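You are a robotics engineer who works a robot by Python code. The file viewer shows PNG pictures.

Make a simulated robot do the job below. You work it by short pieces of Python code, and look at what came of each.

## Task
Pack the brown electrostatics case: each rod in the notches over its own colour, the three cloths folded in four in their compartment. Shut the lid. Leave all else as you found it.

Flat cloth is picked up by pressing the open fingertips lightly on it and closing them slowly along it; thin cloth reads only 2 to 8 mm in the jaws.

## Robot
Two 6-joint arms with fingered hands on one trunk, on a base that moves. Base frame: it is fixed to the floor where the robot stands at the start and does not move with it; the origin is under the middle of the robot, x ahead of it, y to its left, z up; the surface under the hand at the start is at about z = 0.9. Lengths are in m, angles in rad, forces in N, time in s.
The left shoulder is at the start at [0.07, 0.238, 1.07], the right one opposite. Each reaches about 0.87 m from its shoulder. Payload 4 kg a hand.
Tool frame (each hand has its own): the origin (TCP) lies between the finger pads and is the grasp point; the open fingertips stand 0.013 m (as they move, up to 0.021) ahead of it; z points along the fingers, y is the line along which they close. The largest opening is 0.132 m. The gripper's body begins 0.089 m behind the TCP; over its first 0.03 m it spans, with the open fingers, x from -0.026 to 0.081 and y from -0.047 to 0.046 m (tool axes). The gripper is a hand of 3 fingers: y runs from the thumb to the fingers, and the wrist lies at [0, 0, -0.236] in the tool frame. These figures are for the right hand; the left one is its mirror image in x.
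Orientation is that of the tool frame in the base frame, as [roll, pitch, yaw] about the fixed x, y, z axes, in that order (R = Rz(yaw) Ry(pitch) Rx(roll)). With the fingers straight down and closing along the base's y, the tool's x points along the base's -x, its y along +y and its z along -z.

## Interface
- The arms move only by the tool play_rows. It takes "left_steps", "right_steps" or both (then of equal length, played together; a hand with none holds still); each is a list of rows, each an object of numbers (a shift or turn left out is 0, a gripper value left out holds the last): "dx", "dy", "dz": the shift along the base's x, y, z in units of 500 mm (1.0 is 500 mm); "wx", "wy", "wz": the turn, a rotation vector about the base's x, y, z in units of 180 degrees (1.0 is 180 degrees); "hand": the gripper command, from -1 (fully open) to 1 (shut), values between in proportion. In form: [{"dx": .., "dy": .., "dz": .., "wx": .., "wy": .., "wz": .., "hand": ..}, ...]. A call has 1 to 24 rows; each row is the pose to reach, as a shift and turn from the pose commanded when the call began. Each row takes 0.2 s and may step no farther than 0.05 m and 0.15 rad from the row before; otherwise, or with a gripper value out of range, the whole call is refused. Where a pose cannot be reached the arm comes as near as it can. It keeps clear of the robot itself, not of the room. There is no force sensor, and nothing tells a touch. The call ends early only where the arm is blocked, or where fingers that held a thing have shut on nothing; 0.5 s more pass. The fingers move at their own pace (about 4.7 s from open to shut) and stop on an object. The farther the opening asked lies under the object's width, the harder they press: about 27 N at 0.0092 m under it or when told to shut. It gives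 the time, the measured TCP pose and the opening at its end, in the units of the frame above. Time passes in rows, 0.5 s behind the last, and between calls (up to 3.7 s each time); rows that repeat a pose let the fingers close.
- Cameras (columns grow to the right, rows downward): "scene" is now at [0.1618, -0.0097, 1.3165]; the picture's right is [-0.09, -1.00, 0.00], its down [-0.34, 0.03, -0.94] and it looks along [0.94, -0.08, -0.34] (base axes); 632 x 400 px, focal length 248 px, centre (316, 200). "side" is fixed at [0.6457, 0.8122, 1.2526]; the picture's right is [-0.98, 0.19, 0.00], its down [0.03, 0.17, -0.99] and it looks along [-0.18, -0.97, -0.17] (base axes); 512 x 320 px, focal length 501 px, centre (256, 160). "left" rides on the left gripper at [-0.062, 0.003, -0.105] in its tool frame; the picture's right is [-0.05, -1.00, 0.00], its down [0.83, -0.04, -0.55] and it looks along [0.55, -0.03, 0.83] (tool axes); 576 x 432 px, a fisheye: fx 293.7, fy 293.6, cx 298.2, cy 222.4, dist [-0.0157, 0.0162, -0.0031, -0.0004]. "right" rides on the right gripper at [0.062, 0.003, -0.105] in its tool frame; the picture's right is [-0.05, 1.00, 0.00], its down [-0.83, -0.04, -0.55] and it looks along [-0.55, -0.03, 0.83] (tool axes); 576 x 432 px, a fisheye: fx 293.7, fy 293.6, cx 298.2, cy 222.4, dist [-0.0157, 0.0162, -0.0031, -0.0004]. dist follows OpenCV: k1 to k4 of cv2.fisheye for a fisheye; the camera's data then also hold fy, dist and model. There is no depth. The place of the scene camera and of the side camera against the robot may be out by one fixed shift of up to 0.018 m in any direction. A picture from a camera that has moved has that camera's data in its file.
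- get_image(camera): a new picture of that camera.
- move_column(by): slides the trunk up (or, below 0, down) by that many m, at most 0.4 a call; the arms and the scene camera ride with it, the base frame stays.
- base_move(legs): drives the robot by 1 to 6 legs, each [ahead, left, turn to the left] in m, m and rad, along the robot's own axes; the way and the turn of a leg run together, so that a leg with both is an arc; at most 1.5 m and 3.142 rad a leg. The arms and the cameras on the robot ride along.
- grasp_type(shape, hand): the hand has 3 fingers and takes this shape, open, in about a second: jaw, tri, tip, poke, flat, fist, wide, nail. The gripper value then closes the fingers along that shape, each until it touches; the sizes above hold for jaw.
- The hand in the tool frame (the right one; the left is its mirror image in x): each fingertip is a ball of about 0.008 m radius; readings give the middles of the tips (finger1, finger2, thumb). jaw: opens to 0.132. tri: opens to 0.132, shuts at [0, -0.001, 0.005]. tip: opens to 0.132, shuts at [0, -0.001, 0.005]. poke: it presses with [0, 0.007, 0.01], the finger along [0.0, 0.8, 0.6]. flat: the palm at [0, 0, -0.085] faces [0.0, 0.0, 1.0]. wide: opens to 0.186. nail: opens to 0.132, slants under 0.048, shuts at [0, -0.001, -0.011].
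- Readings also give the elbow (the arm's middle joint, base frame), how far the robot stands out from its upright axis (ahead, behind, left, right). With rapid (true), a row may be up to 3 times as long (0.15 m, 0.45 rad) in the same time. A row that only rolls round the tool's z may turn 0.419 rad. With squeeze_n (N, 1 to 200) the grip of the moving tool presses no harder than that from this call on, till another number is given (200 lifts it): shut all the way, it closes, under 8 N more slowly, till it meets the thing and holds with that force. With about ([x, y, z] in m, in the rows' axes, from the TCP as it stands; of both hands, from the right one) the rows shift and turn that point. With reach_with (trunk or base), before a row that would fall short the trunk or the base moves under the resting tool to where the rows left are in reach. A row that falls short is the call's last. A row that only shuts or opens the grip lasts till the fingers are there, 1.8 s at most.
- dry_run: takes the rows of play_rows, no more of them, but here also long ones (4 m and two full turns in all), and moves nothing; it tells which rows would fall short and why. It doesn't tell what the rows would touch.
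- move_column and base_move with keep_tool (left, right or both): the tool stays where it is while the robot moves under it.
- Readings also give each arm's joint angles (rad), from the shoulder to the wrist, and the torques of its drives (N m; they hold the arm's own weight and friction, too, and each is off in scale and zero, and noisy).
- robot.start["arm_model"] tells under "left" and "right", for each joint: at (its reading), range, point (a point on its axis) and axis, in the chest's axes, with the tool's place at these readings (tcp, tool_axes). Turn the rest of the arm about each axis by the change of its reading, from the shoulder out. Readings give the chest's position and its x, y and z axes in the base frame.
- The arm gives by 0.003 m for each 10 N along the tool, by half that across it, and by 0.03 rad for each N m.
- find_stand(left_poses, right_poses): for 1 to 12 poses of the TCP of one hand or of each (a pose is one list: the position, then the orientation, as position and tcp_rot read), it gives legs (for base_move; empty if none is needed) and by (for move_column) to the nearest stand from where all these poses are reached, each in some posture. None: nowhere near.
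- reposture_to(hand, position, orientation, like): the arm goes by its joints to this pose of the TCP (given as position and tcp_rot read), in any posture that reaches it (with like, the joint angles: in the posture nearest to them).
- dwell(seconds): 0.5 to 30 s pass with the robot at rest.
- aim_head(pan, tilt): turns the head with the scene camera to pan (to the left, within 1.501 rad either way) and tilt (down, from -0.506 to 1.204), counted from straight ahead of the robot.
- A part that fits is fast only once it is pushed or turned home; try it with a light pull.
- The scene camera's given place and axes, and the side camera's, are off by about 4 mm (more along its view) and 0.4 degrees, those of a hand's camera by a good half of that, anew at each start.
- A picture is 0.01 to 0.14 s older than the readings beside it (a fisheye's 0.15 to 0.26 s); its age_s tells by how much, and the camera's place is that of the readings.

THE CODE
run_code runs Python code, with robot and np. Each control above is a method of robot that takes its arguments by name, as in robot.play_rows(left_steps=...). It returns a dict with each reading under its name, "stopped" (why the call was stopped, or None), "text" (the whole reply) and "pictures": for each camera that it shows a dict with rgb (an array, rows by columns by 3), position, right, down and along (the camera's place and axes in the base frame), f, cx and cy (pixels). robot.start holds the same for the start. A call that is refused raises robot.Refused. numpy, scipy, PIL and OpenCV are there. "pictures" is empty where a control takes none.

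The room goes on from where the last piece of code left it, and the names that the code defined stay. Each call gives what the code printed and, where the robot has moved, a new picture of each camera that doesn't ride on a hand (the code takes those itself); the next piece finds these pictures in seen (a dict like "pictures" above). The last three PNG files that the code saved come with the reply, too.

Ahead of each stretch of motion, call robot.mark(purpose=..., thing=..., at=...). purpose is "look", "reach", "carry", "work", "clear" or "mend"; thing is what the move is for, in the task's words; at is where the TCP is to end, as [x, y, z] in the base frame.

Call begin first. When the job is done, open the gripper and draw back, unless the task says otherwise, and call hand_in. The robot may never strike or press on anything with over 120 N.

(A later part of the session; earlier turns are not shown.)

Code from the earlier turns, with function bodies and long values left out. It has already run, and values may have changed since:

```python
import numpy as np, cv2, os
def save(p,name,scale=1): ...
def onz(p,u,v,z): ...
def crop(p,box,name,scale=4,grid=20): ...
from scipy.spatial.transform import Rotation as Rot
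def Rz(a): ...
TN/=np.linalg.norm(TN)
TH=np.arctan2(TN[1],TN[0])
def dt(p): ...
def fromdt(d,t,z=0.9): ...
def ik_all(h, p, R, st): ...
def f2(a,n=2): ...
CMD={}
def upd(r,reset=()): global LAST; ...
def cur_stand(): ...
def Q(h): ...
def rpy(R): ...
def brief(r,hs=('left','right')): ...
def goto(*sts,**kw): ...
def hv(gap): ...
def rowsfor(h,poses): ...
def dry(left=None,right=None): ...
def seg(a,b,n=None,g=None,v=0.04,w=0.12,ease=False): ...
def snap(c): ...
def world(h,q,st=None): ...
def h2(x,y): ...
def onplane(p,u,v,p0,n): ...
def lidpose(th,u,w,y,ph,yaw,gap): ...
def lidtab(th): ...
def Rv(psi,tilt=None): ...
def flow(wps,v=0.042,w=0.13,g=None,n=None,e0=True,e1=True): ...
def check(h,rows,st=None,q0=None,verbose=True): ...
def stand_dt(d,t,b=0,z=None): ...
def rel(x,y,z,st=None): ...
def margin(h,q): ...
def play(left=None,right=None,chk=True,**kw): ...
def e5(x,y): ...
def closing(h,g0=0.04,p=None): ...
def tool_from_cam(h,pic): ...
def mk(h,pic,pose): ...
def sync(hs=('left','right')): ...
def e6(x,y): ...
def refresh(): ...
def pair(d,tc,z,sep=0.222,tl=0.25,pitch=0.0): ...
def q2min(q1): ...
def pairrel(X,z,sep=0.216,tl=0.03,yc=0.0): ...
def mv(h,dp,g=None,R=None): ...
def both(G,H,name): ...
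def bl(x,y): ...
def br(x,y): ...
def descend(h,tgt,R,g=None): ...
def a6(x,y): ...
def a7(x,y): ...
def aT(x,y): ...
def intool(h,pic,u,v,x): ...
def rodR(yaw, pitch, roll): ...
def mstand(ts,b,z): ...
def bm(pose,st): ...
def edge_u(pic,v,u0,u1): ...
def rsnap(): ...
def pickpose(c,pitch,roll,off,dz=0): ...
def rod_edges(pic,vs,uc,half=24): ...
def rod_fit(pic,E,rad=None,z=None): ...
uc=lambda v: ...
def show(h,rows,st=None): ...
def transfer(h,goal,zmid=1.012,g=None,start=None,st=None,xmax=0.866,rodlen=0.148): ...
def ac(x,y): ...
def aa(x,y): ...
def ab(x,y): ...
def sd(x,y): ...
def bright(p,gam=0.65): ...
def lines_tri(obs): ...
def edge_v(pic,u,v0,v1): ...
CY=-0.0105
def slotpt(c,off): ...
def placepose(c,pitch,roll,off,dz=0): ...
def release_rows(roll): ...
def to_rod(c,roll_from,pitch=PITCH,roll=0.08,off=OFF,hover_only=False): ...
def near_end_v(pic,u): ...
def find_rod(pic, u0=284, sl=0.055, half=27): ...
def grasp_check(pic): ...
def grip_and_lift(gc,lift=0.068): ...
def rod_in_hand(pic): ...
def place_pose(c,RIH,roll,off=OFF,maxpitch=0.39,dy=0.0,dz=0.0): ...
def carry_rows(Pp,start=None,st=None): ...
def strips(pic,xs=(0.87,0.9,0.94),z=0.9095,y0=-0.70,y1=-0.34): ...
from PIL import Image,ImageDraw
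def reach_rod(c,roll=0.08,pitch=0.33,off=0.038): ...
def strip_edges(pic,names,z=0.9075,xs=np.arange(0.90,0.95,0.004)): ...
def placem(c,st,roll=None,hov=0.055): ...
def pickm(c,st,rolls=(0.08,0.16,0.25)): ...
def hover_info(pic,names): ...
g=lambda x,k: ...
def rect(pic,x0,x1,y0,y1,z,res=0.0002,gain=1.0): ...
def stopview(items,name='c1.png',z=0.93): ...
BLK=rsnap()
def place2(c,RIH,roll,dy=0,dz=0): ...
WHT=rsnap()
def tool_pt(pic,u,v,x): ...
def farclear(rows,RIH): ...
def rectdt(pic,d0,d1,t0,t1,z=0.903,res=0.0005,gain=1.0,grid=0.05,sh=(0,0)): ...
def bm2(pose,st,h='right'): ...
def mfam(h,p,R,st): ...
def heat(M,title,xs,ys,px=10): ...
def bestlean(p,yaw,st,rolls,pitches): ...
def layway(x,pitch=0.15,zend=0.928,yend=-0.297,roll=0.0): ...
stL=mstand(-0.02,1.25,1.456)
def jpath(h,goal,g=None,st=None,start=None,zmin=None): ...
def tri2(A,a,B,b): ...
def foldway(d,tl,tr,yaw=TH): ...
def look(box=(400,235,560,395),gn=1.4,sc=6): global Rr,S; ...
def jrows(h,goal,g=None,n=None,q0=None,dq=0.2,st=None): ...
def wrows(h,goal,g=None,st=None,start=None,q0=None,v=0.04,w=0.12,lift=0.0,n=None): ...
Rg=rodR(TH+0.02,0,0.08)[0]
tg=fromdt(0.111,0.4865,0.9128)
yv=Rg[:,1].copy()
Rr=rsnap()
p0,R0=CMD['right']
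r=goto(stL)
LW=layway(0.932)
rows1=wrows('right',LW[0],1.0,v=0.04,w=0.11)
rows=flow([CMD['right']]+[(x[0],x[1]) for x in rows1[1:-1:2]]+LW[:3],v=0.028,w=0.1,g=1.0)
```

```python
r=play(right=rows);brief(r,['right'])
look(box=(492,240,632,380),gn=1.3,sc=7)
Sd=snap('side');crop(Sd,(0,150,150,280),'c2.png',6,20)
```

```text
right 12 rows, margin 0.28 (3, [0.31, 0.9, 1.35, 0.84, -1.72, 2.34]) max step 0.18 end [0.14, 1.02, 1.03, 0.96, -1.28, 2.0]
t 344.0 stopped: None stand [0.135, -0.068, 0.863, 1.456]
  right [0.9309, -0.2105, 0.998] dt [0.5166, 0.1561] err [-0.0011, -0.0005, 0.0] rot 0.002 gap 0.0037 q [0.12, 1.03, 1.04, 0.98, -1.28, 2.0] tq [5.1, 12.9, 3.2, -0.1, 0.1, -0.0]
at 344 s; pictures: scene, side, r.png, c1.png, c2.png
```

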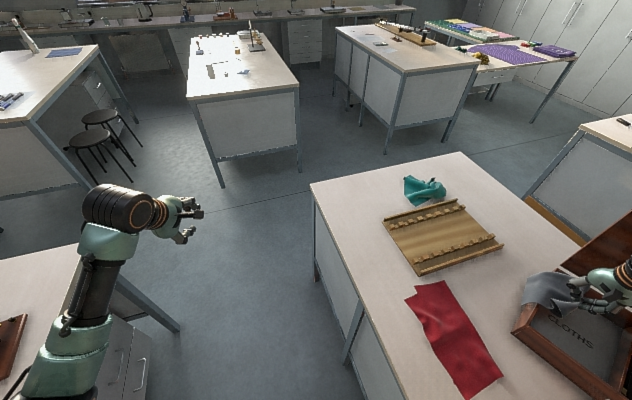

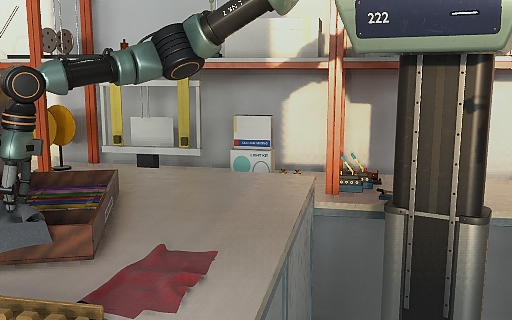

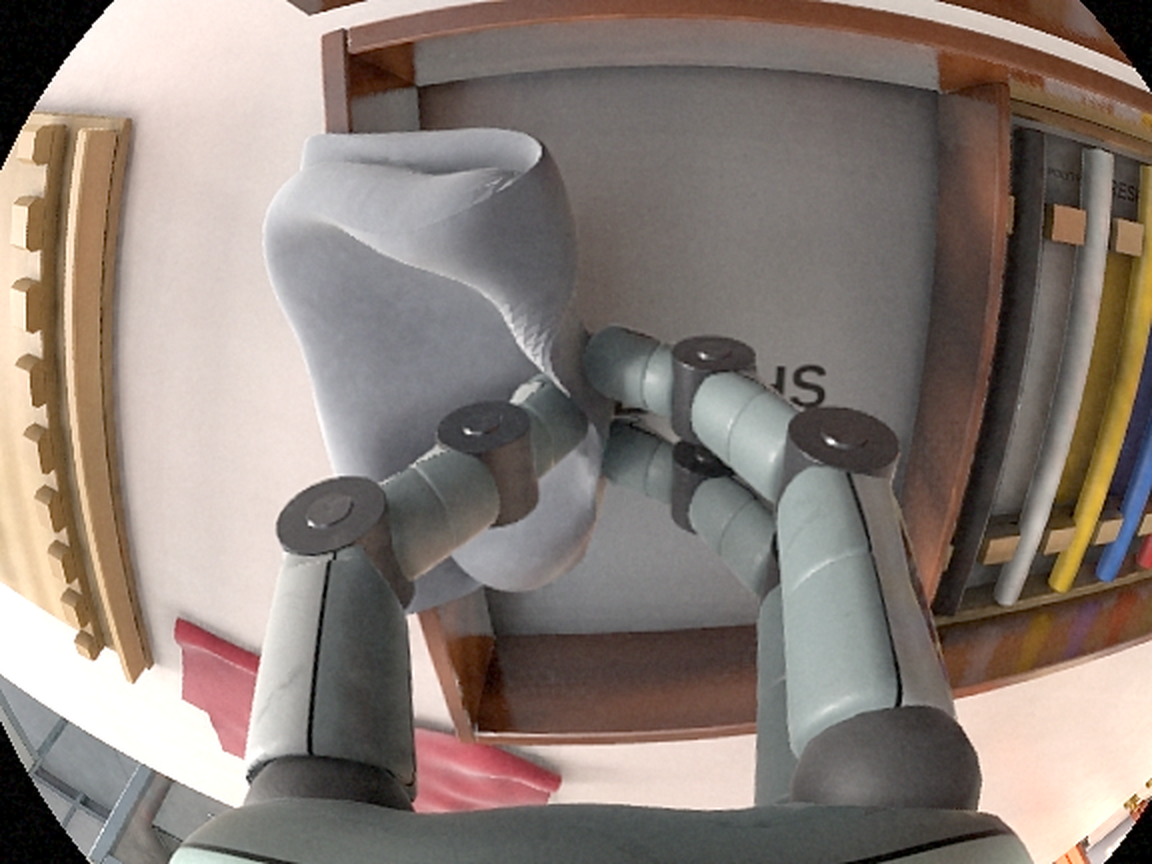

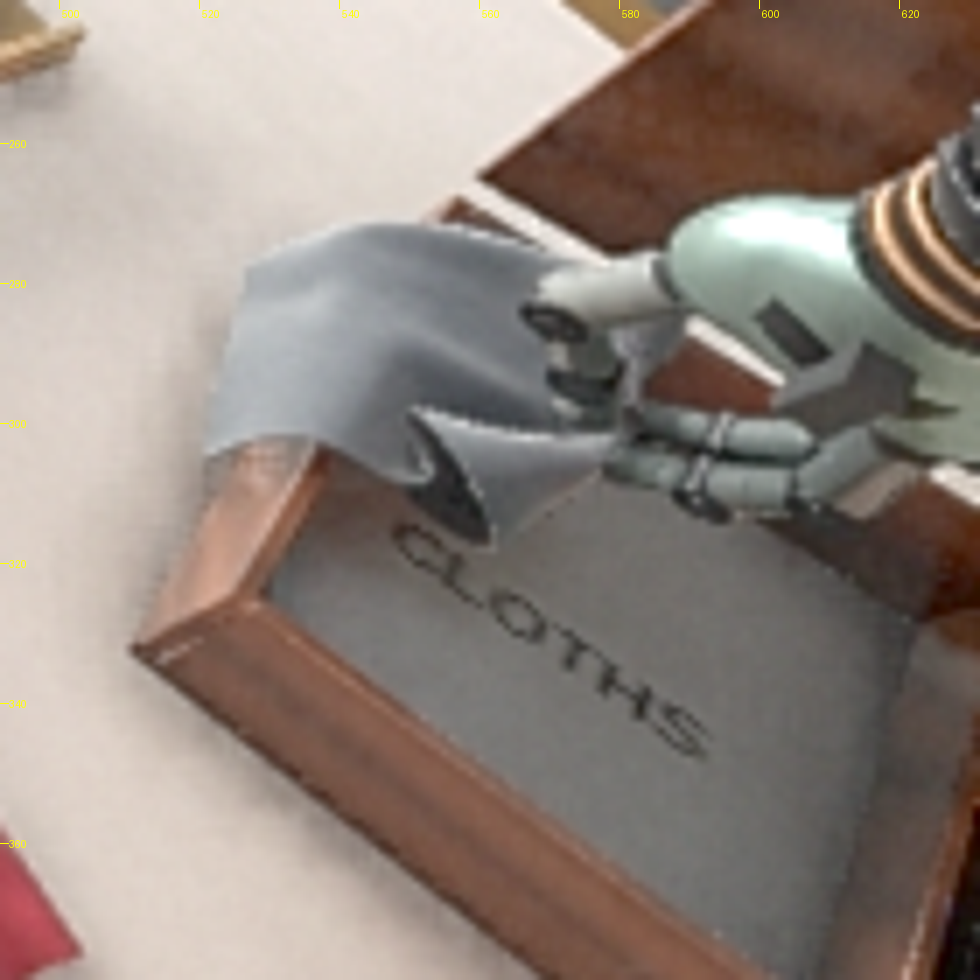

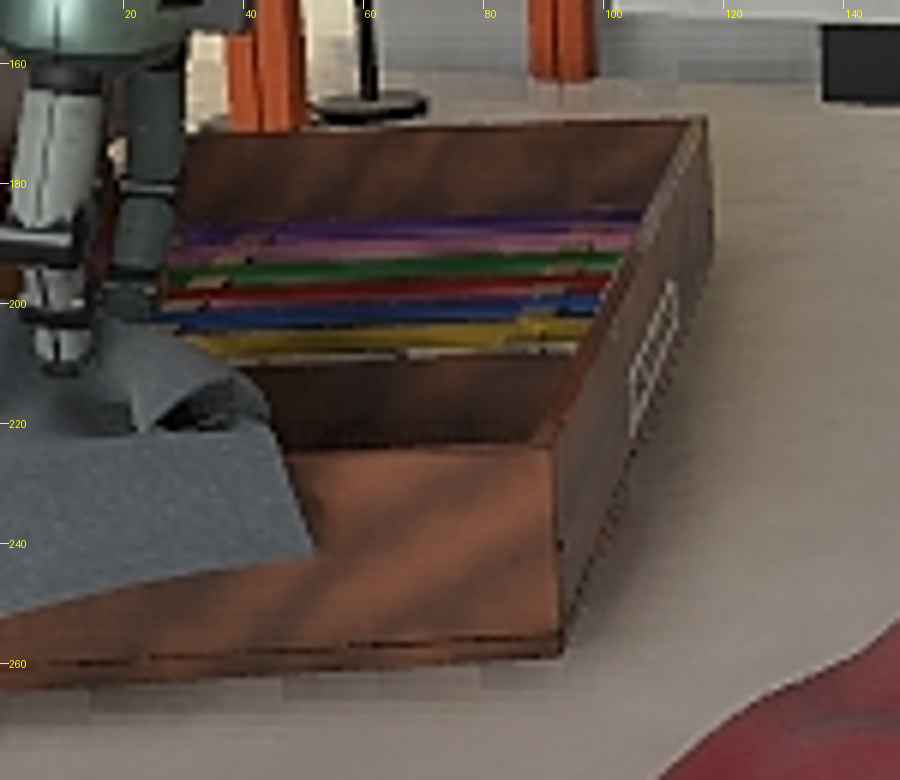

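```python
x=0.93;f=lambda pi_,ro:rodR(CY,pi_,ro)[0]
W=[CMD['right'],(np.array([x,-0.255,0.972]),f(0.15,-0.05)),(np.array([x,-0.29,0.95]),f(0.15,-0.08)),(np.array([x,-0.299,0.936]),f(0.15,-0.08)),(np.array([x,-0.299,0.929]),f(0.15,-0.08))]
rows=flow(W,v=0.016,w=0.1,g=1.0);check('right',rows)
r=play(right=rows);brief(r,['right'])
look(box=(492,260,632,400),gn=1.3,sc=7)
```

```text
right 9 rows, margin 0.26 (8, [0.2, 0.98, 0.56, 1.15, -1.06, 1.56]) max step 0.09 end [0.2, 0.98, 0.56, 1.15, -1.06, 1.56]
right 9 rows, margin 0.26 (8, [0.2, 0.98, 0.56, 1.15, -1.06, 1.56]) max step 0.09 end [0.2, 0.98, 0.56, 1.15, -1.06, 1.56]
t 346.5 stopped: None stand [0.134, -0.068, 0.863, 1.456]
  right [0.9292, -0.2993, 0.9302] dt [0.5485, 0.0732] err [-0.0008, -0.0003, 0.0012] rot 0.006 gap 0.0036 q [0.17, 0.99, 0.59, 1.16, -1.05, 1.58] tq [3.3, 13.1, 2.7, 0.2, 0.2, 0.0]
at 347 s; pictures: scene, side, r.png, c1.png
```

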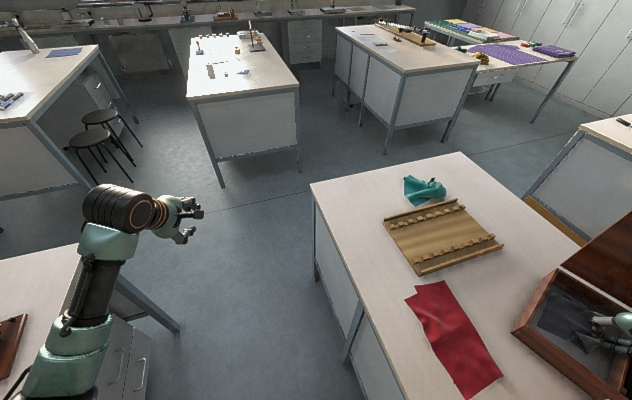

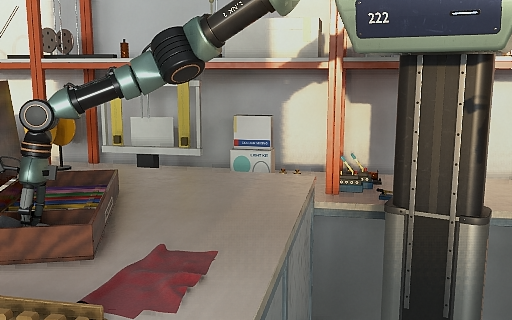

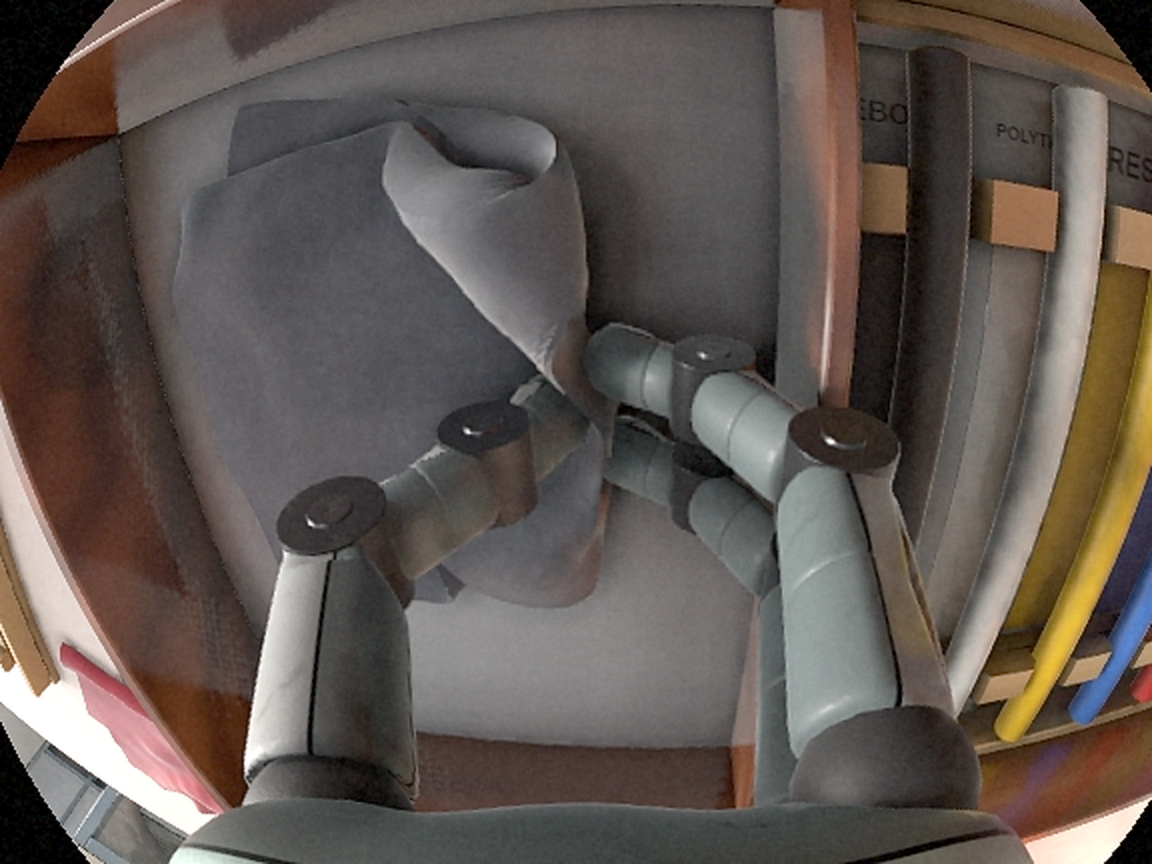

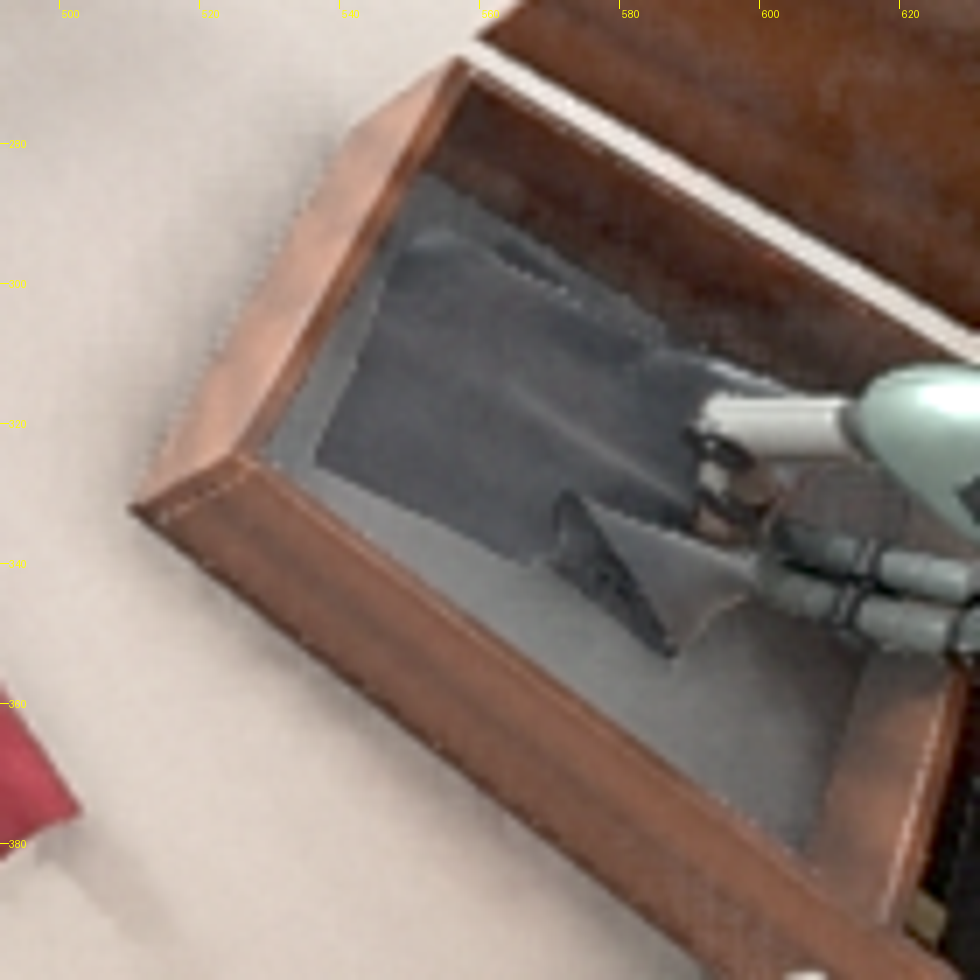

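```python
for z in(0.945,0.95,0.955,0.96,0.967):
    print(z,[round(onz(Rr,u/2,v/2,z)[1],4) for u,v in((828,200),(856,200))],[round(onz(WHT,u/2,v/2,z)[1],4) for u,v in((340,200),(357,200))],[round(onz(BLK,u/2,v/2,z)[1],4) for u,v in((522,200),(535,200))])
print([f2(onz(Rr,u/2,v/2,0.907),3) for u,v in((775,200),(122,135),(150,350),(730,745),(775,8))])
```

```text
0.945 [np.float64(-0.3439), np.float64(-0.349)] [np.float64(-0.3464), np.float64(-0.352)] [np.float64(-0.3438), np.float64(-0.3486)]
0.95 [np.float64(-0.3424), np.float64(-0.3472)] [np.float64(-0.3483), np.float64(-0.3537)] [np.float64(-0.3467), np.float64(-0.3513)]
0.955 [np.float64(-0.3408), np.float64(-0.3454)] [np.float64(-0.3502), np.float64(-0.3554)] [np.float64(-0.3496), np.float64(-0.3541)]
0.96 [np.float64(-0.3393), np.float64(-0.3435)] [np.float64(-0.352), np.float64(-0.3572)] [np.float64(-0.3525), np.float64(-0.3568)]
0.967 [np.float64(-0.3371), np.float64(-0.341)] [np.float64(-0.3547), np.float64(-0.3595)] [np.float64(-0.3565), np.float64(-0.3607)]
[[0.971, -0.343, 0.907], [1.018, -0.16, 0.907], [0.948, -0.156, 0.907], [0.783, -0.342, 0.907], [1.017, -0.345, 0.907]]
at 347 s; pictures: none, as the robot has not moved
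```

```python
robot.mark(purpose='clear',thing='grey cloth',at=[0.9,-0.27,1.03])
p,R=CMD['right'];gq=hv(0.016)
rows=[(p,R,gq)]+flow([(p,R),(np.array([x,-0.304,0.931]),R),(np.array([x,-0.311,0.941]),R),(np.array([x,-0.315,0.955]),R),(np.array([x-0.005,-0.305,0.985]),R),(np.array([x-0.02,-0.265,1.025]),f(0.12,0))],v=0.016,w=0.1,g=gq)
r=play(right=rows);brief(r,['right'])
look(box=(492,260,632,400),gn=1.5,sc=7)
```

```text
right 10 rows, margin 0.25 (0, [0.2, 0.98, 0.55, 1.14, -1.06, 1.56]) max step 0.11 end [-0.24, 1.3, 1.15, 1.36, -1.13, 2.04]
t 349.7 stopped: None stand [0.135, -0.068, 0.863, 1.456]
  right [0.9099, -0.2652, 1.0255] dt [0.5177, 0.0975] err [-0.0001, -0.0002, 0.0005] rot 0.005 gap 0.0175 q [-0.27, 1.32, 1.17, 1.38, -1.12, 2.05] tq [3.6, 13.3, -0.0, -0.2, 0.0, -0.0]
at 350 s; pictures: scene, side, r.png, c1.png
```

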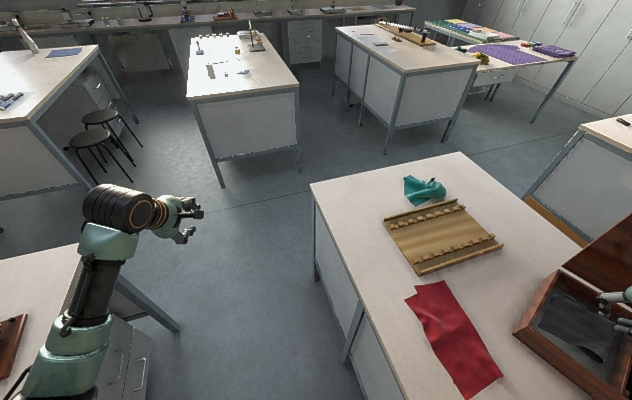

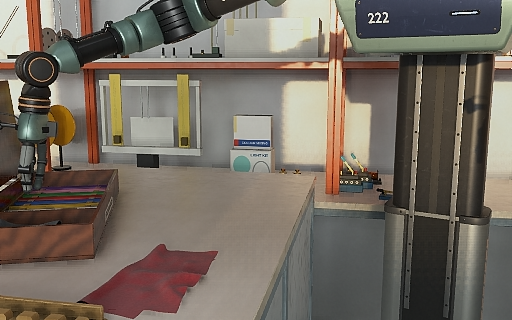

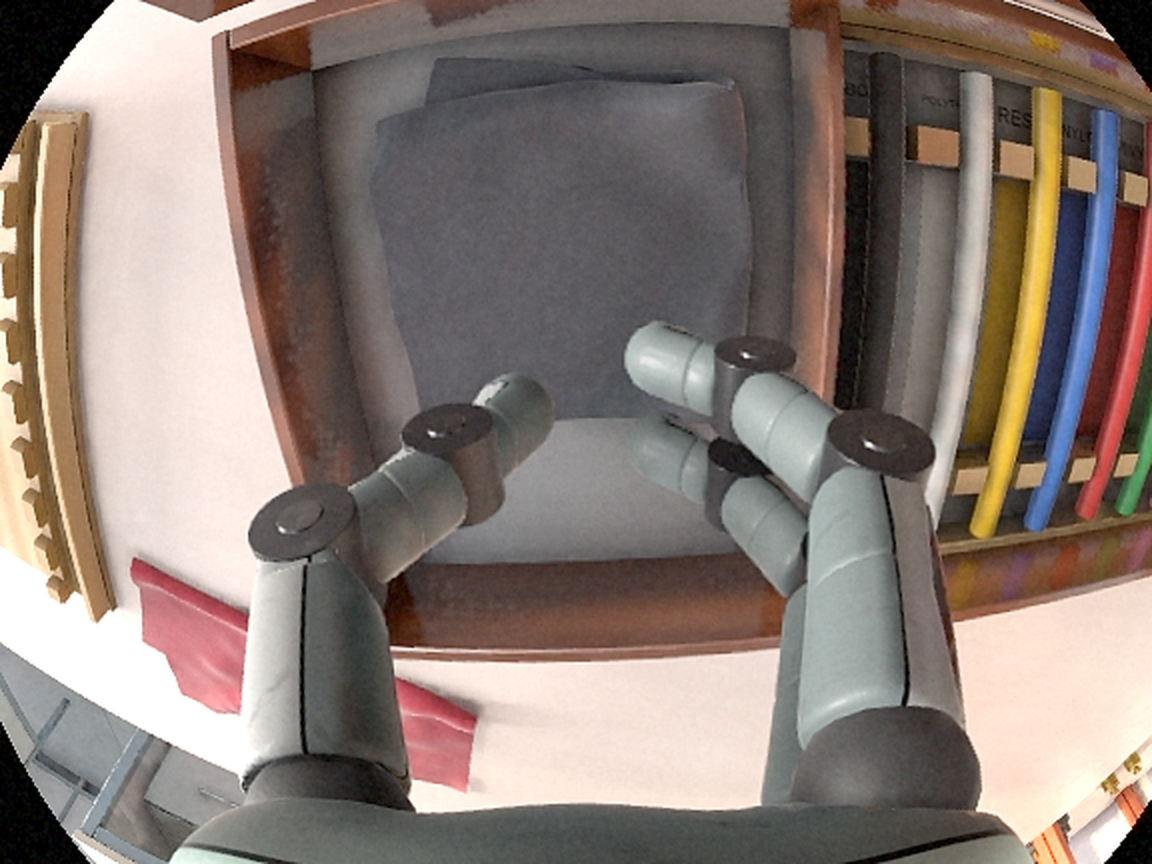

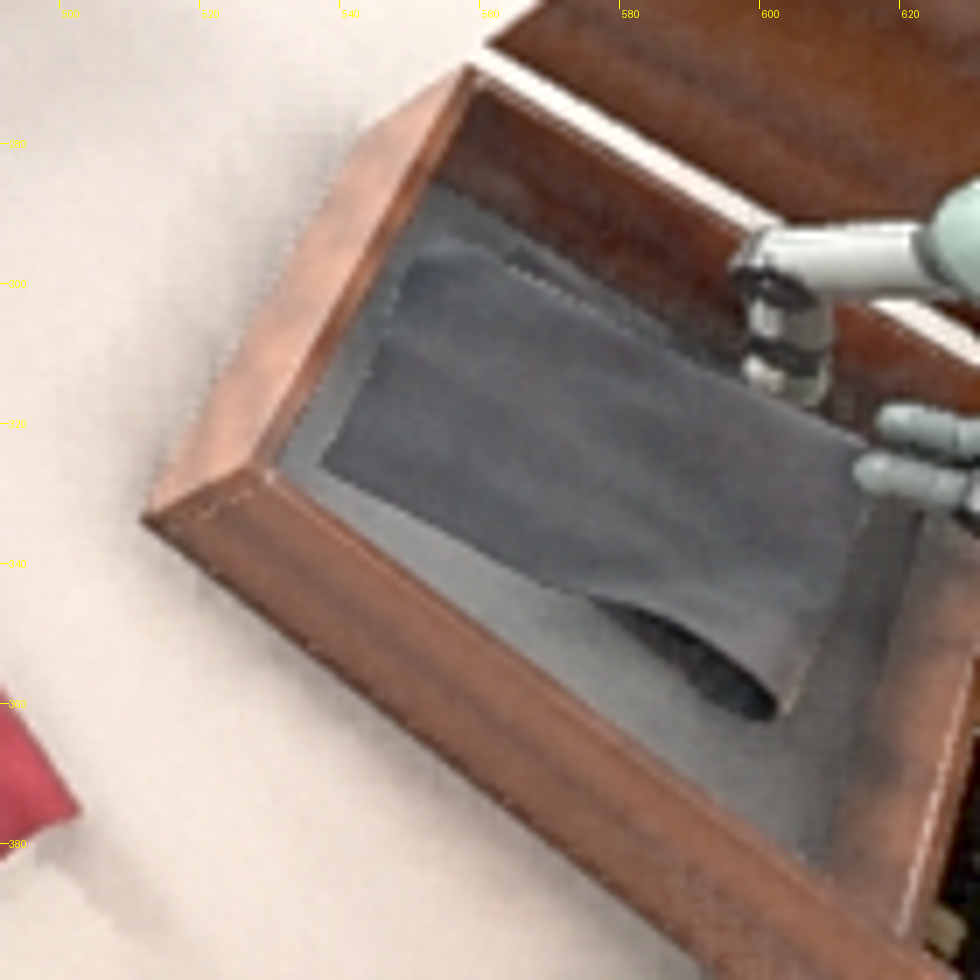

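```python
GREY_IN=Rr
def pr(X,z,ph=0.0,tl=0.0,sep=0.22,st=None,yc=0.0,dX=0.0):
    st=st or cur_stand();n=Rz(st[2])[:,0];l=Rz(st[2])[:,1];out=[]
    for s in(1,-1):
        R=Rot.from_rotvec(-s*tl*n).as_matrix()@Rot.from_rotvec(-ph*l).as_matrix()@Rv(st[2])
        out.append((rel(X+s*dX,yc+s*sep/2,z,st),R))
    return out
st0=(0,0,0,1.456);print(pr(0.5,1,0.3,0.2,st=st0)[1][1][:,2])
for zc in(1.456,1.49):
  st0=(0,0,0,zc)
  for tl in(0.0,0.15,0.3):
    print('chest',zc,'tilt',tl,'X',f2(np.arange(0.40,0.74,0.03),2))
    for z in(0.913,0.95,1.0,1.04,1.09,1.15):
        row=[]
        for X in np.arange(0.40,0.74,0.03):
            m,ph=max((bm2(pr(X,z,ph,tl,st=st0)[1],st0),ph) for ph in(-0.3,-0.15,0,0.15,0.3,0.45))
            row.append('%5.2f/%4.2f'%(m,ph) if m>0 else '     -    ')
        print(z,' '.join(row))
```

```text
[ 0.2955  0.1898 -0.9363]
chest 1.456 tilt 0.0 X [0.4, 0.43, 0.46, 0.49, 0.52, 0.55, 0.58, 0.61, 0.64, 0.67, 0.7, 0.73]
0.913      -          -          -          -      0.05/-0.30  0.03/-0.15  0.01/0.00  0.09/0.00  0.08/0.15  0.07/0.30  0.08/0.45      -    
0.95      -          -          -          -      0.01/-0.30  0.09/-0.30  0.07/-0.15  0.05/0.00  0.04/0.15  0.04/0.30  0.04/0.45      -    
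1.0      -          -          -          -          -      0.05/-0.30  0.04/-0.15  0.11/-0.15  0.09/0.00  0.08/0.15  0.07/0.30  0.08/0.45
1.04      -          -          -          -          -      0.01/-0.30  0.10/-0.30  0.09/-0.15  0.08/0.00  0.07/0.15  0.08/0.15  0.13/0.30
1.09      -          -          -          -          -          -          -      0.08/-0.15  0.15/-0.15  0.14/0.00  0.12/0.15  0.11/0.30
1.15      -          -          -          -          -          -          -          -      0.09/-0.15  0.13/0.00  0.12/0.15  0.11/0.30
chest 1.456 tilt 0.15 X [0.4, 0.43, 0.46, 0.49, 0.52, 0.55, 0.58, 0.61, 0.64, 0.67, 0.7, 0.73]
0.913      -          -          -      0.03/-0.30  0.09/-0.30  0.08/-0.15  0.08/-0.15  0.13/0.00  0.12/0.15  0.12/0.30  0.12/0.45      -    
0.95      -          -          -      0.01/-0.30  0.07/-0.30  0.13/-0.30  0.12/-0.15  0.10/0.00  0.09/0.15  0.09/0.30  0.10/0.30      -    
1.0      -          -          -          -      0.04/-0.30  0.10/-0.30  0.16/-0.30  0.15/-0.15  0.14/0.00  0.13/0.15  0.12/0.30  0.12/0.45
1.04      -          -          -          -          -      0.03/-0.15  0.13/-0.30  0.14/-0.15  0.13/0.00  0.12/0.15  0.18/0.15  0.17/0.30
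1.09      -          -          -          -          -          -      0.02/0.00  0.13/-0.30  0.19/-0.15  0.18/0.00  0.17/0.15  0.16/0.30
1.15      -          -          -          -          -          -          -      0.02/0.15  0.08/-0.15  0.18/0.00  0.17/0.15  0.16/0.30
chest 1.456 tilt 0.3 X [0.4, 0.43, 0.46, 0.49, 0.52, 0.55, 0.58, 0.61, 0.64, 0.67, 0.7, 0.73]
0.913  0.01/-0.30  0.02/-0.30  0.05/-0.30  0.09/-0.30  0.15/-0.30  0.14/-0.15  0.13/0.00  0.19/0.00  0.18/0.15  0.17/0.30  0.17/0.45      -    
0.95      -      0.01/-0.30  0.03/-0.30  0.07/-0.30  0.12/-0.30  0.18/-0.30  0.17/-0.15  0.16/0.00  0.15/0.15  0.14/0.30  0.14/0.45      -    
1.0      -          -          -      0.02/-0.15  0.06/-0.15  0.14/-0.30  0.19/-0.30  0.21/-0.15  0.20/0.00  0.19/0.15  0.18/0.30  0.17/0.45
1.04      -          -          -          -      0.01/0.00  0.05/-0.15  0.14/-0.30  0.19/-0.15  0.19/0.00  0.18/0.15  0.23/0.15  0.22/0.30
1.09      -          -          -          -          -          -      0.05/0.00  0.16/-0.30  0.24/-0.15  0.23/0.00  0.22/0.15  0.21/0.30
1.15      -          -          -          -          -          -          -      0.05/0.15  0.13/0.15  0.20/0.00  0.23/0.15  0.22/0.30
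chest 1.49 tilt 0.0 X [0.4, 0.43, 0.46, 0.49, 0.52, 0.55, 0.58, 0.61, 0.64, 0.67, 0.7, 0.73]
0.913      -          -          -      0.01/-0.30      -      0.07/-0.15  0.05/0.00  0.04/0.15  0.03/0.30  0.04/0.45      -          -    
0.95      -          -          -          -      0.04/-0.30  0.02/-0.15  0.01/0.00  0.09/0.00  0.07/0.15  0.07/0.30  0.08/0.45      -    
1.0      -          -          -          -      0.00/-0.30  0.07/-0.30  0.06/-0.15  0.04/0.00  0.03/0.15  0.11/0.15  0.10/0.30  0.07/0.45
1.04      -          -          -          -          -      0.05/-0.30  0.09/-0.30  0.10/-0.15  0.09/0.00  0.08/0.15  0.07/0.30  0.07/0.45
1.09      -          -          -          -          -          -      0.09/-0.30  0.08/-0.15  0.07/0.00  0.08/0.00  0.13/0.15  0.12/0.30
1.15      -          -          -          -          -          -          -      0.11/-0.30  0.15/-0.15  0.13/0.00  0.12/0.15  0.11/0.30
chest 1.49 tilt 0.15 X [0.4, 0.43, 0.46, 0.49, 0.52, 0.55, 0.58, 0.61, 0.64, 0.67, 0.7, 0.73]
0.913      -          -          -      0.06/-0.30  0.05/-0.30  0.11/-0.15  0.09/0.00  0.08/0.15  0.08/0.30  0.08/0.45      -          -    
0.95      -          -          -      0.03/-0.30  0.09/-0.30  0.07/-0.15  0.12/-0.15  0.13/0.00  0.12/0.15  0.11/0.30  0.12/0.45      -    
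1.0      -          -          -      0.00/-0.30  0.06/-0.30  0.12/-0.30  0.11/-0.15  0.10/0.00  0.16/0.00  0.15/0.15  0.14/0.30  0.14/0.45
1.04      -          -          -          -      0.02/-0.30  0.10/-0.30  0.16/-0.30  0.15/-0.15  0.14/0.00  0.13/0.15  0.12/0.30  0.12/0.45
1.09      -          -          -          -          -          -      0.08/-0.30  0.14/-0.15  0.13/0.00  0.19/0.00  0.18/0.15  0.17/0.30
1.15      -          -          -          -          -          -          -      0.07/-0.30  0.16/-0.15  0.18/0.00  0.17/0.15  0.16/0.30
chest 1.49 tilt 0.3 X [0.4, 0.43, 0.46, 0.49, 0.52, 0.55, 0.58, 0.61, 0.64, 0.67, 0.7, 0.73]
0.913  0.02/-0.30  0.03/-0.30  0.06/-0.30  0.11/-0.30  0.10/-0.15  0.16/-0.15  0.15/0.00  0.14/0.15  0.13/0.30  0.13/0.45      -          -    
0.95  0.00/-0.30  0.02/-0.30  0.05/-0.30  0.09/-0.30  0.14/-0.30  0.13/-0.15  0.13/-0.15  0.18/0.00  0.17/0.15  0.17/0.30  0.17/0.45      -    
1.0      -          -      0.03/-0.30  0.07/-0.30  0.12/-0.30  0.17/-0.30  0.16/-0.15  0.16/0.00  0.18/0.00  0.20/0.15  0.19/0.30  0.19/0.45
1.04      -          -          -      0.02/-0.15  0.06/-0.15  0.12/-0.30  0.21/-0.30  0.20/-0.15  0.19/0.00  0.18/0.15  0.17/0.30  0.17/0.45
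1.09      -          -          -          -      0.01/0.00  0.05/0.00  0.10/0.00  0.19/-0.15  0.19/0.00  0.24/0.00  0.23/0.15  0.22/0.30
1.15      -          -          -          -          -          -      0.05/0.15  0.10/0.15  0.17/-0.15  0.23/0.00  0.22/0.15  0.21/0.30
at 350 s; pictures: none, as the robot has not moved
```

```python
PL,PR=pr(0.615,1.0,0.0,0.1,0.216)
for h,P_ in(('left',PL),('right',PR)):
    print(h,f2(Q(h),2),[f2(q,2) for q in ik_all(h,P_[0],P_[1],cur_stand())])
rr=wrows('right',PR,hv(0.026),v=0.047,w=0.14,lift=0.02);rl=wrows('left',PL,hv(0.026),v=0.047,w=0.14)
n=max(len(rr),len(rl));rr=wrows('right',PR,hv(0.026),v=0.047,w=0.14,lift=0.02,n=n);rl=wrows('left',PL,hv(0.026),v=0.047,w=0.14,n=n)
check('right',rr);check('left',rl)
for a,b in zip(rl,rr): print(f2(dt(a[0]),2),round(a[0][2],3),f2(dt(b[0]),2),round(b[0][2],3),f2(b[1][:,2],2))
print(dry(left=rl,right=rr))
S=snap('scene');rectdt(S,0.05,0.32,0.02,0.40,res=0.0004,gain=1.3).save('c1.png')
```

```text
left [0.18, 0.47, 0.0, 2.12, 0.43, -1.65, 0.25] [[0.73, -0.2, 0.0, 0.9, -0.05, -1.63, 0.13]]
right [-0.27, 1.32, 0.0, 1.17, 1.38, -1.12, 2.05] [[0.73, -0.2, 0.0, 0.9, -0.05, -1.63, 0.13]]
right 20 rows, margin 0.07 (19, [0.73, -0.2, 0.9, -0.05, -1.63, 0.13]) max step 0.13 end [0.73, -0.2, 0.9, -0.05, -1.63, 0.13]
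left 20 rows, margin 0.07 (19, [0.73, -0.2, 0.9, -0.05, -1.63, 0.13]) max step 0.08 end [0.73, -0.2, 0.9, -0.05, -1.63, 0.13]
[-0.41, 0.61] 1.154 [0.51, 0.1] 1.015 [0.12, 0.01, -0.99]
[-0.4, 0.62] 1.142 [0.5, 0.11] 0.997 [0.12, 0.02, -0.99]
[-0.4, 0.63] 1.128 [0.49, 0.12] 0.978 [0.11, 0.03, -0.99]
[-0.39, 0.63] 1.114 [0.48, 0.14] 0.96 [0.11, 0.05, -0.99]
[-0.39, 0.64] 1.1 [0.46, 0.15] 0.942 [0.1, 0.06, -0.99]
[-0.38, 0.65] 1.087 [0.44, 0.18] 0.926 [0.09, 0.07, -0.99]
[-0.37, 0.65] 1.074 [0.42, 0.2] 0.913 [0.08, 0.08, -0.99]
[-0.35, 0.65] 1.063 [0.39, 0.23] 0.901 [0.07, 0.09, -0.99]
[-0.34, 0.65] 1.052 [0.36, 0.26] 0.892 [0.05, 0.1, -0.99]
[-0.33, 0.65] 1.042 [0.34, 0.29] 0.89 [0.04, 0.1, -0.99]
[-0.31, 0.65] 1.034 [0.31, 0.33] 0.891 [0.03, 0.1, -0.99]
[-0.3, 0.65] 1.027 [0.27, 0.36] 0.892 [0.01, 0.11, -0.99]
[-0.28, 0.65] 1.021 [0.24, 0.39] 0.894 [-0.0, 0.11, -0.99]
[-0.27, 0.64] 1.016 [0.21, 0.42] 0.902 [-0.02, 0.1, -0.99]
[-0.25, 0.64] 1.011 [0.18, 0.45] 0.915 [-0.03, 0.1, -0.99]
[-0.23, 0.63] 1.008 [0.14, 0.47] 0.931 [-0.04, 0.09, -0.99]
[-0.22, 0.62] 1.005 [0.11, 0.49] 0.948 [-0.05, 0.09, -0.99]
[-0.2, 0.62] 1.002 [0.07, 0.51] 0.968 [-0.06, 0.08, -0.99]
[-0.19, 0.61] 1.001 [0.04, 0.53] 0.988 [-0.07, 0.07, -0.99]
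[-0.18, 0.61] 1.0 [0.02, 0.54] 1.0 [-0.08, 0.06, -1.0]
every row is in reach
left fingertips at the last pose, as now bent (base frame): [[0.471, 0.474, 0.996], [0.453, 0.489, 0.992], [0.437, 0.453, 0.996]]
right fingertips at the last pose, as now bent (base frame): [[0.617, 0.349, 0.997], [0.635, 0.334, 0.994], [0.604, 0.316, 0.997]]
at 350 s; pictures: scene, side, c1.png
```

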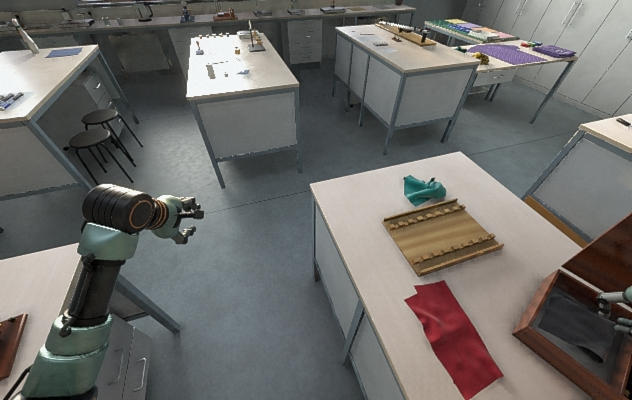

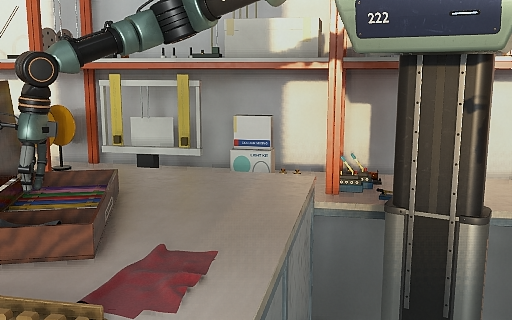

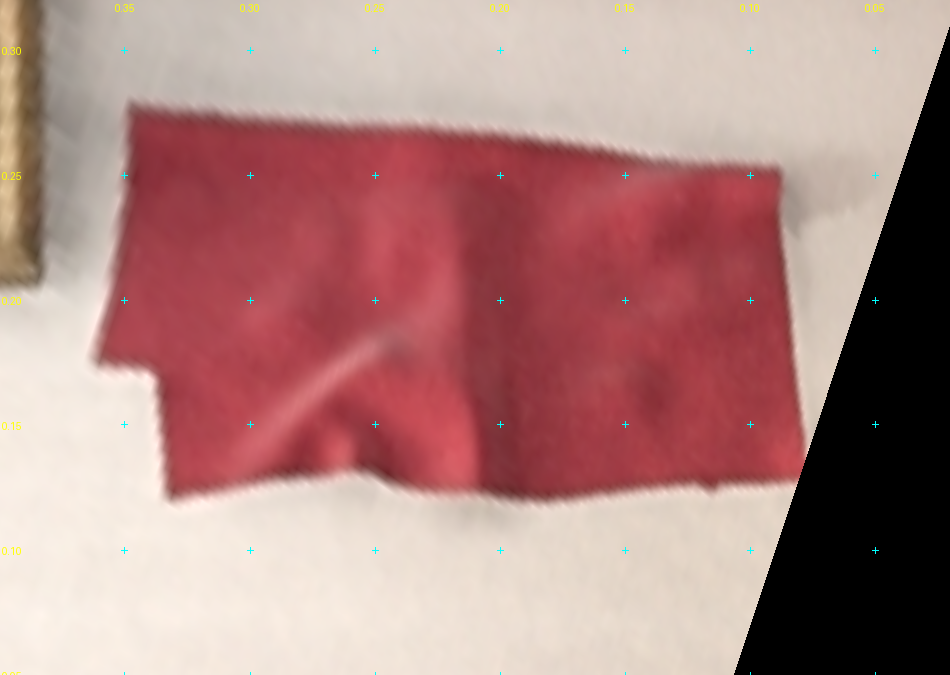

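```python
def lrows(h,goal,g=None,n=None,z=None,v=0.047,w=0.14):
    rows=wrows(h,goal,g,v=v,w=w,n=8);p0=CMD[h][0];W=[CMD[h]]
    for i,x in enumerate(rows[:-1]):
        s=(i+1)/8;p=x[0].copy();p[2]=max(p[2],p0[2]*(1-s)+goal[0][2]*s if z is None else z);W.append((p,x[1]))
    return flow(W+[goal],v=v,w=w,g=g,n=n)
rr=lrows('right',PR,hv(0.026));n=len(rr);rl=wrows('left',PL,hv(0.026),n=n)
qa=check('right',rr);check('left',rl);print(n,[round(x[0][2],3) for x in rr]);t=dry(left=rl,right=rr);print(t[:200])
assert qa is not None and t.startswith('every') and min(x[0][2] for x in rr)>0.995
robot.mark(purpose='mend',thing='red cloth',at=[float(x) for x in fromdt(0.135,0.10,0.9125)])
r=play(left=rl,right=rr);brief(r)
stQ=stand_dt(0.128-0.605,0.206,0,1.456)
r=goto(stQ);sync();brief(r)
H=rsnap();G=snap('left');both(G,H,'r.png')
Image.fromarray(np.hstack([np.array(rectdt(p,0.05,0.32,0.02,0.40,res=0.0005,gain=1.3)) for p in(G,H)])).save('c1.png')
```

```text
right 19 rows, margin 0.07 (18, [0.73, -0.2, 0.9, -0.05, -1.63, 0.13]) max step 0.13 end [0.73, -0.2, 0.9, -0.05, -1.63, 0.13]
left 19 rows, margin 0.07 (18, [0.73, -0.2, 0.9, -0.05, -1.63, 0.13]) max step 0.08 end [0.73, -0.2, 0.9, -0.05, -1.63, 0.13]
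19 [np.float64(1.024), np.float64(1.022), np.float64(1.02), np.float64(1.019), np.float64(1.018), np.float64(1.017), np.float64(1.016), np.float64(1.015), np.float64(1.013), np.float64(1.012), np.float64(1.011), np.float64(1.01), np.float64(1.009), np.float64(1.008), np.float64(1.006), np.float64(1.005), np.float64(1.004), np.float64(1.002), np.float64(1.0)]
every row is in reach
left fingertips at the last pose, as now bent (base frame): [[0.471, 0.474, 0.996], [0.453, 0.489, 0.992], [0.437, 0.453, 0.996]]
right fingertips at the last pose, as now bent (
left 19 rows, margin 0.07 (18, [0.73, -0.2, 0.9, -0.05, -1.63, 0.13]) max step 0.08 end [0.73, -0.2, 0.9, -0.05, -1.63, 0.13]
right 19 rows, margin 0.07 (18, [0.73, -0.2, 0.9, -0.05, -1.63, 0.13]) max step 0.13 end [0.73, -0.2, 0.9, -0.05, -1.63, 0.13]
t 354.0 stopped: None stand [0.135, -0.066, 0.863, 1.456]
  left [0.4501, 0.4674, 0.9999] dt [-0.1844, 0.6026] err [-0.0021, -0.0023, -0.0001] rot 0.003 gap 0.0257 q [0.7, -0.21, 0.95, -0.06, -1.65, 0.13] tq [14.3, -2.7, 5.9, 0.1, 0.1, -0.1]
  right [0.6147, 0.329, 1.0011] dt [0.0203, 0.5365] err [-0.0016, -0.0002, 0.0011] rot 0.009 gap 0.027 q [0.72, -0.2, 0.94, -0.04, -1.65, 0.12] tq [11.3, -2.1, 7.3, 0.3, -0.1, 0.0]
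left sync shift [0.0014, 0.0014, 0.0001] 0.0019
right sync shift [-0.0, -0.0005, -0.0003] 0.0024
t 357.7 stopped: None stand [0.031, 0.205, -0.386, 1.456]
  left [0.6367, 0.0755, 0.9994] dt [0.137, 0.3119] err [0.0, 0.0, 0.0] rot 0.0 gap 0.0257 q [0.7, -0.2, 0.95, -0.06, -1.65, 0.13] tq [14.0, -2.4, 6.1, 0.0, -0.0, -0.0]
  right [0.5574, -0.1249, 1.0008] dt [0.1385, 0.0941] err [0.0, 0.0, 0.0] rot 0.0 gap 0.027 q [0.72, -0.2, 0.93, -0.04, -1.65, 0.13] tq [11.2, -2.8, 7.2, 0.1, -0.2, -0.0]
at 358 s; pictures: scene, side, r.png, c1.png
```

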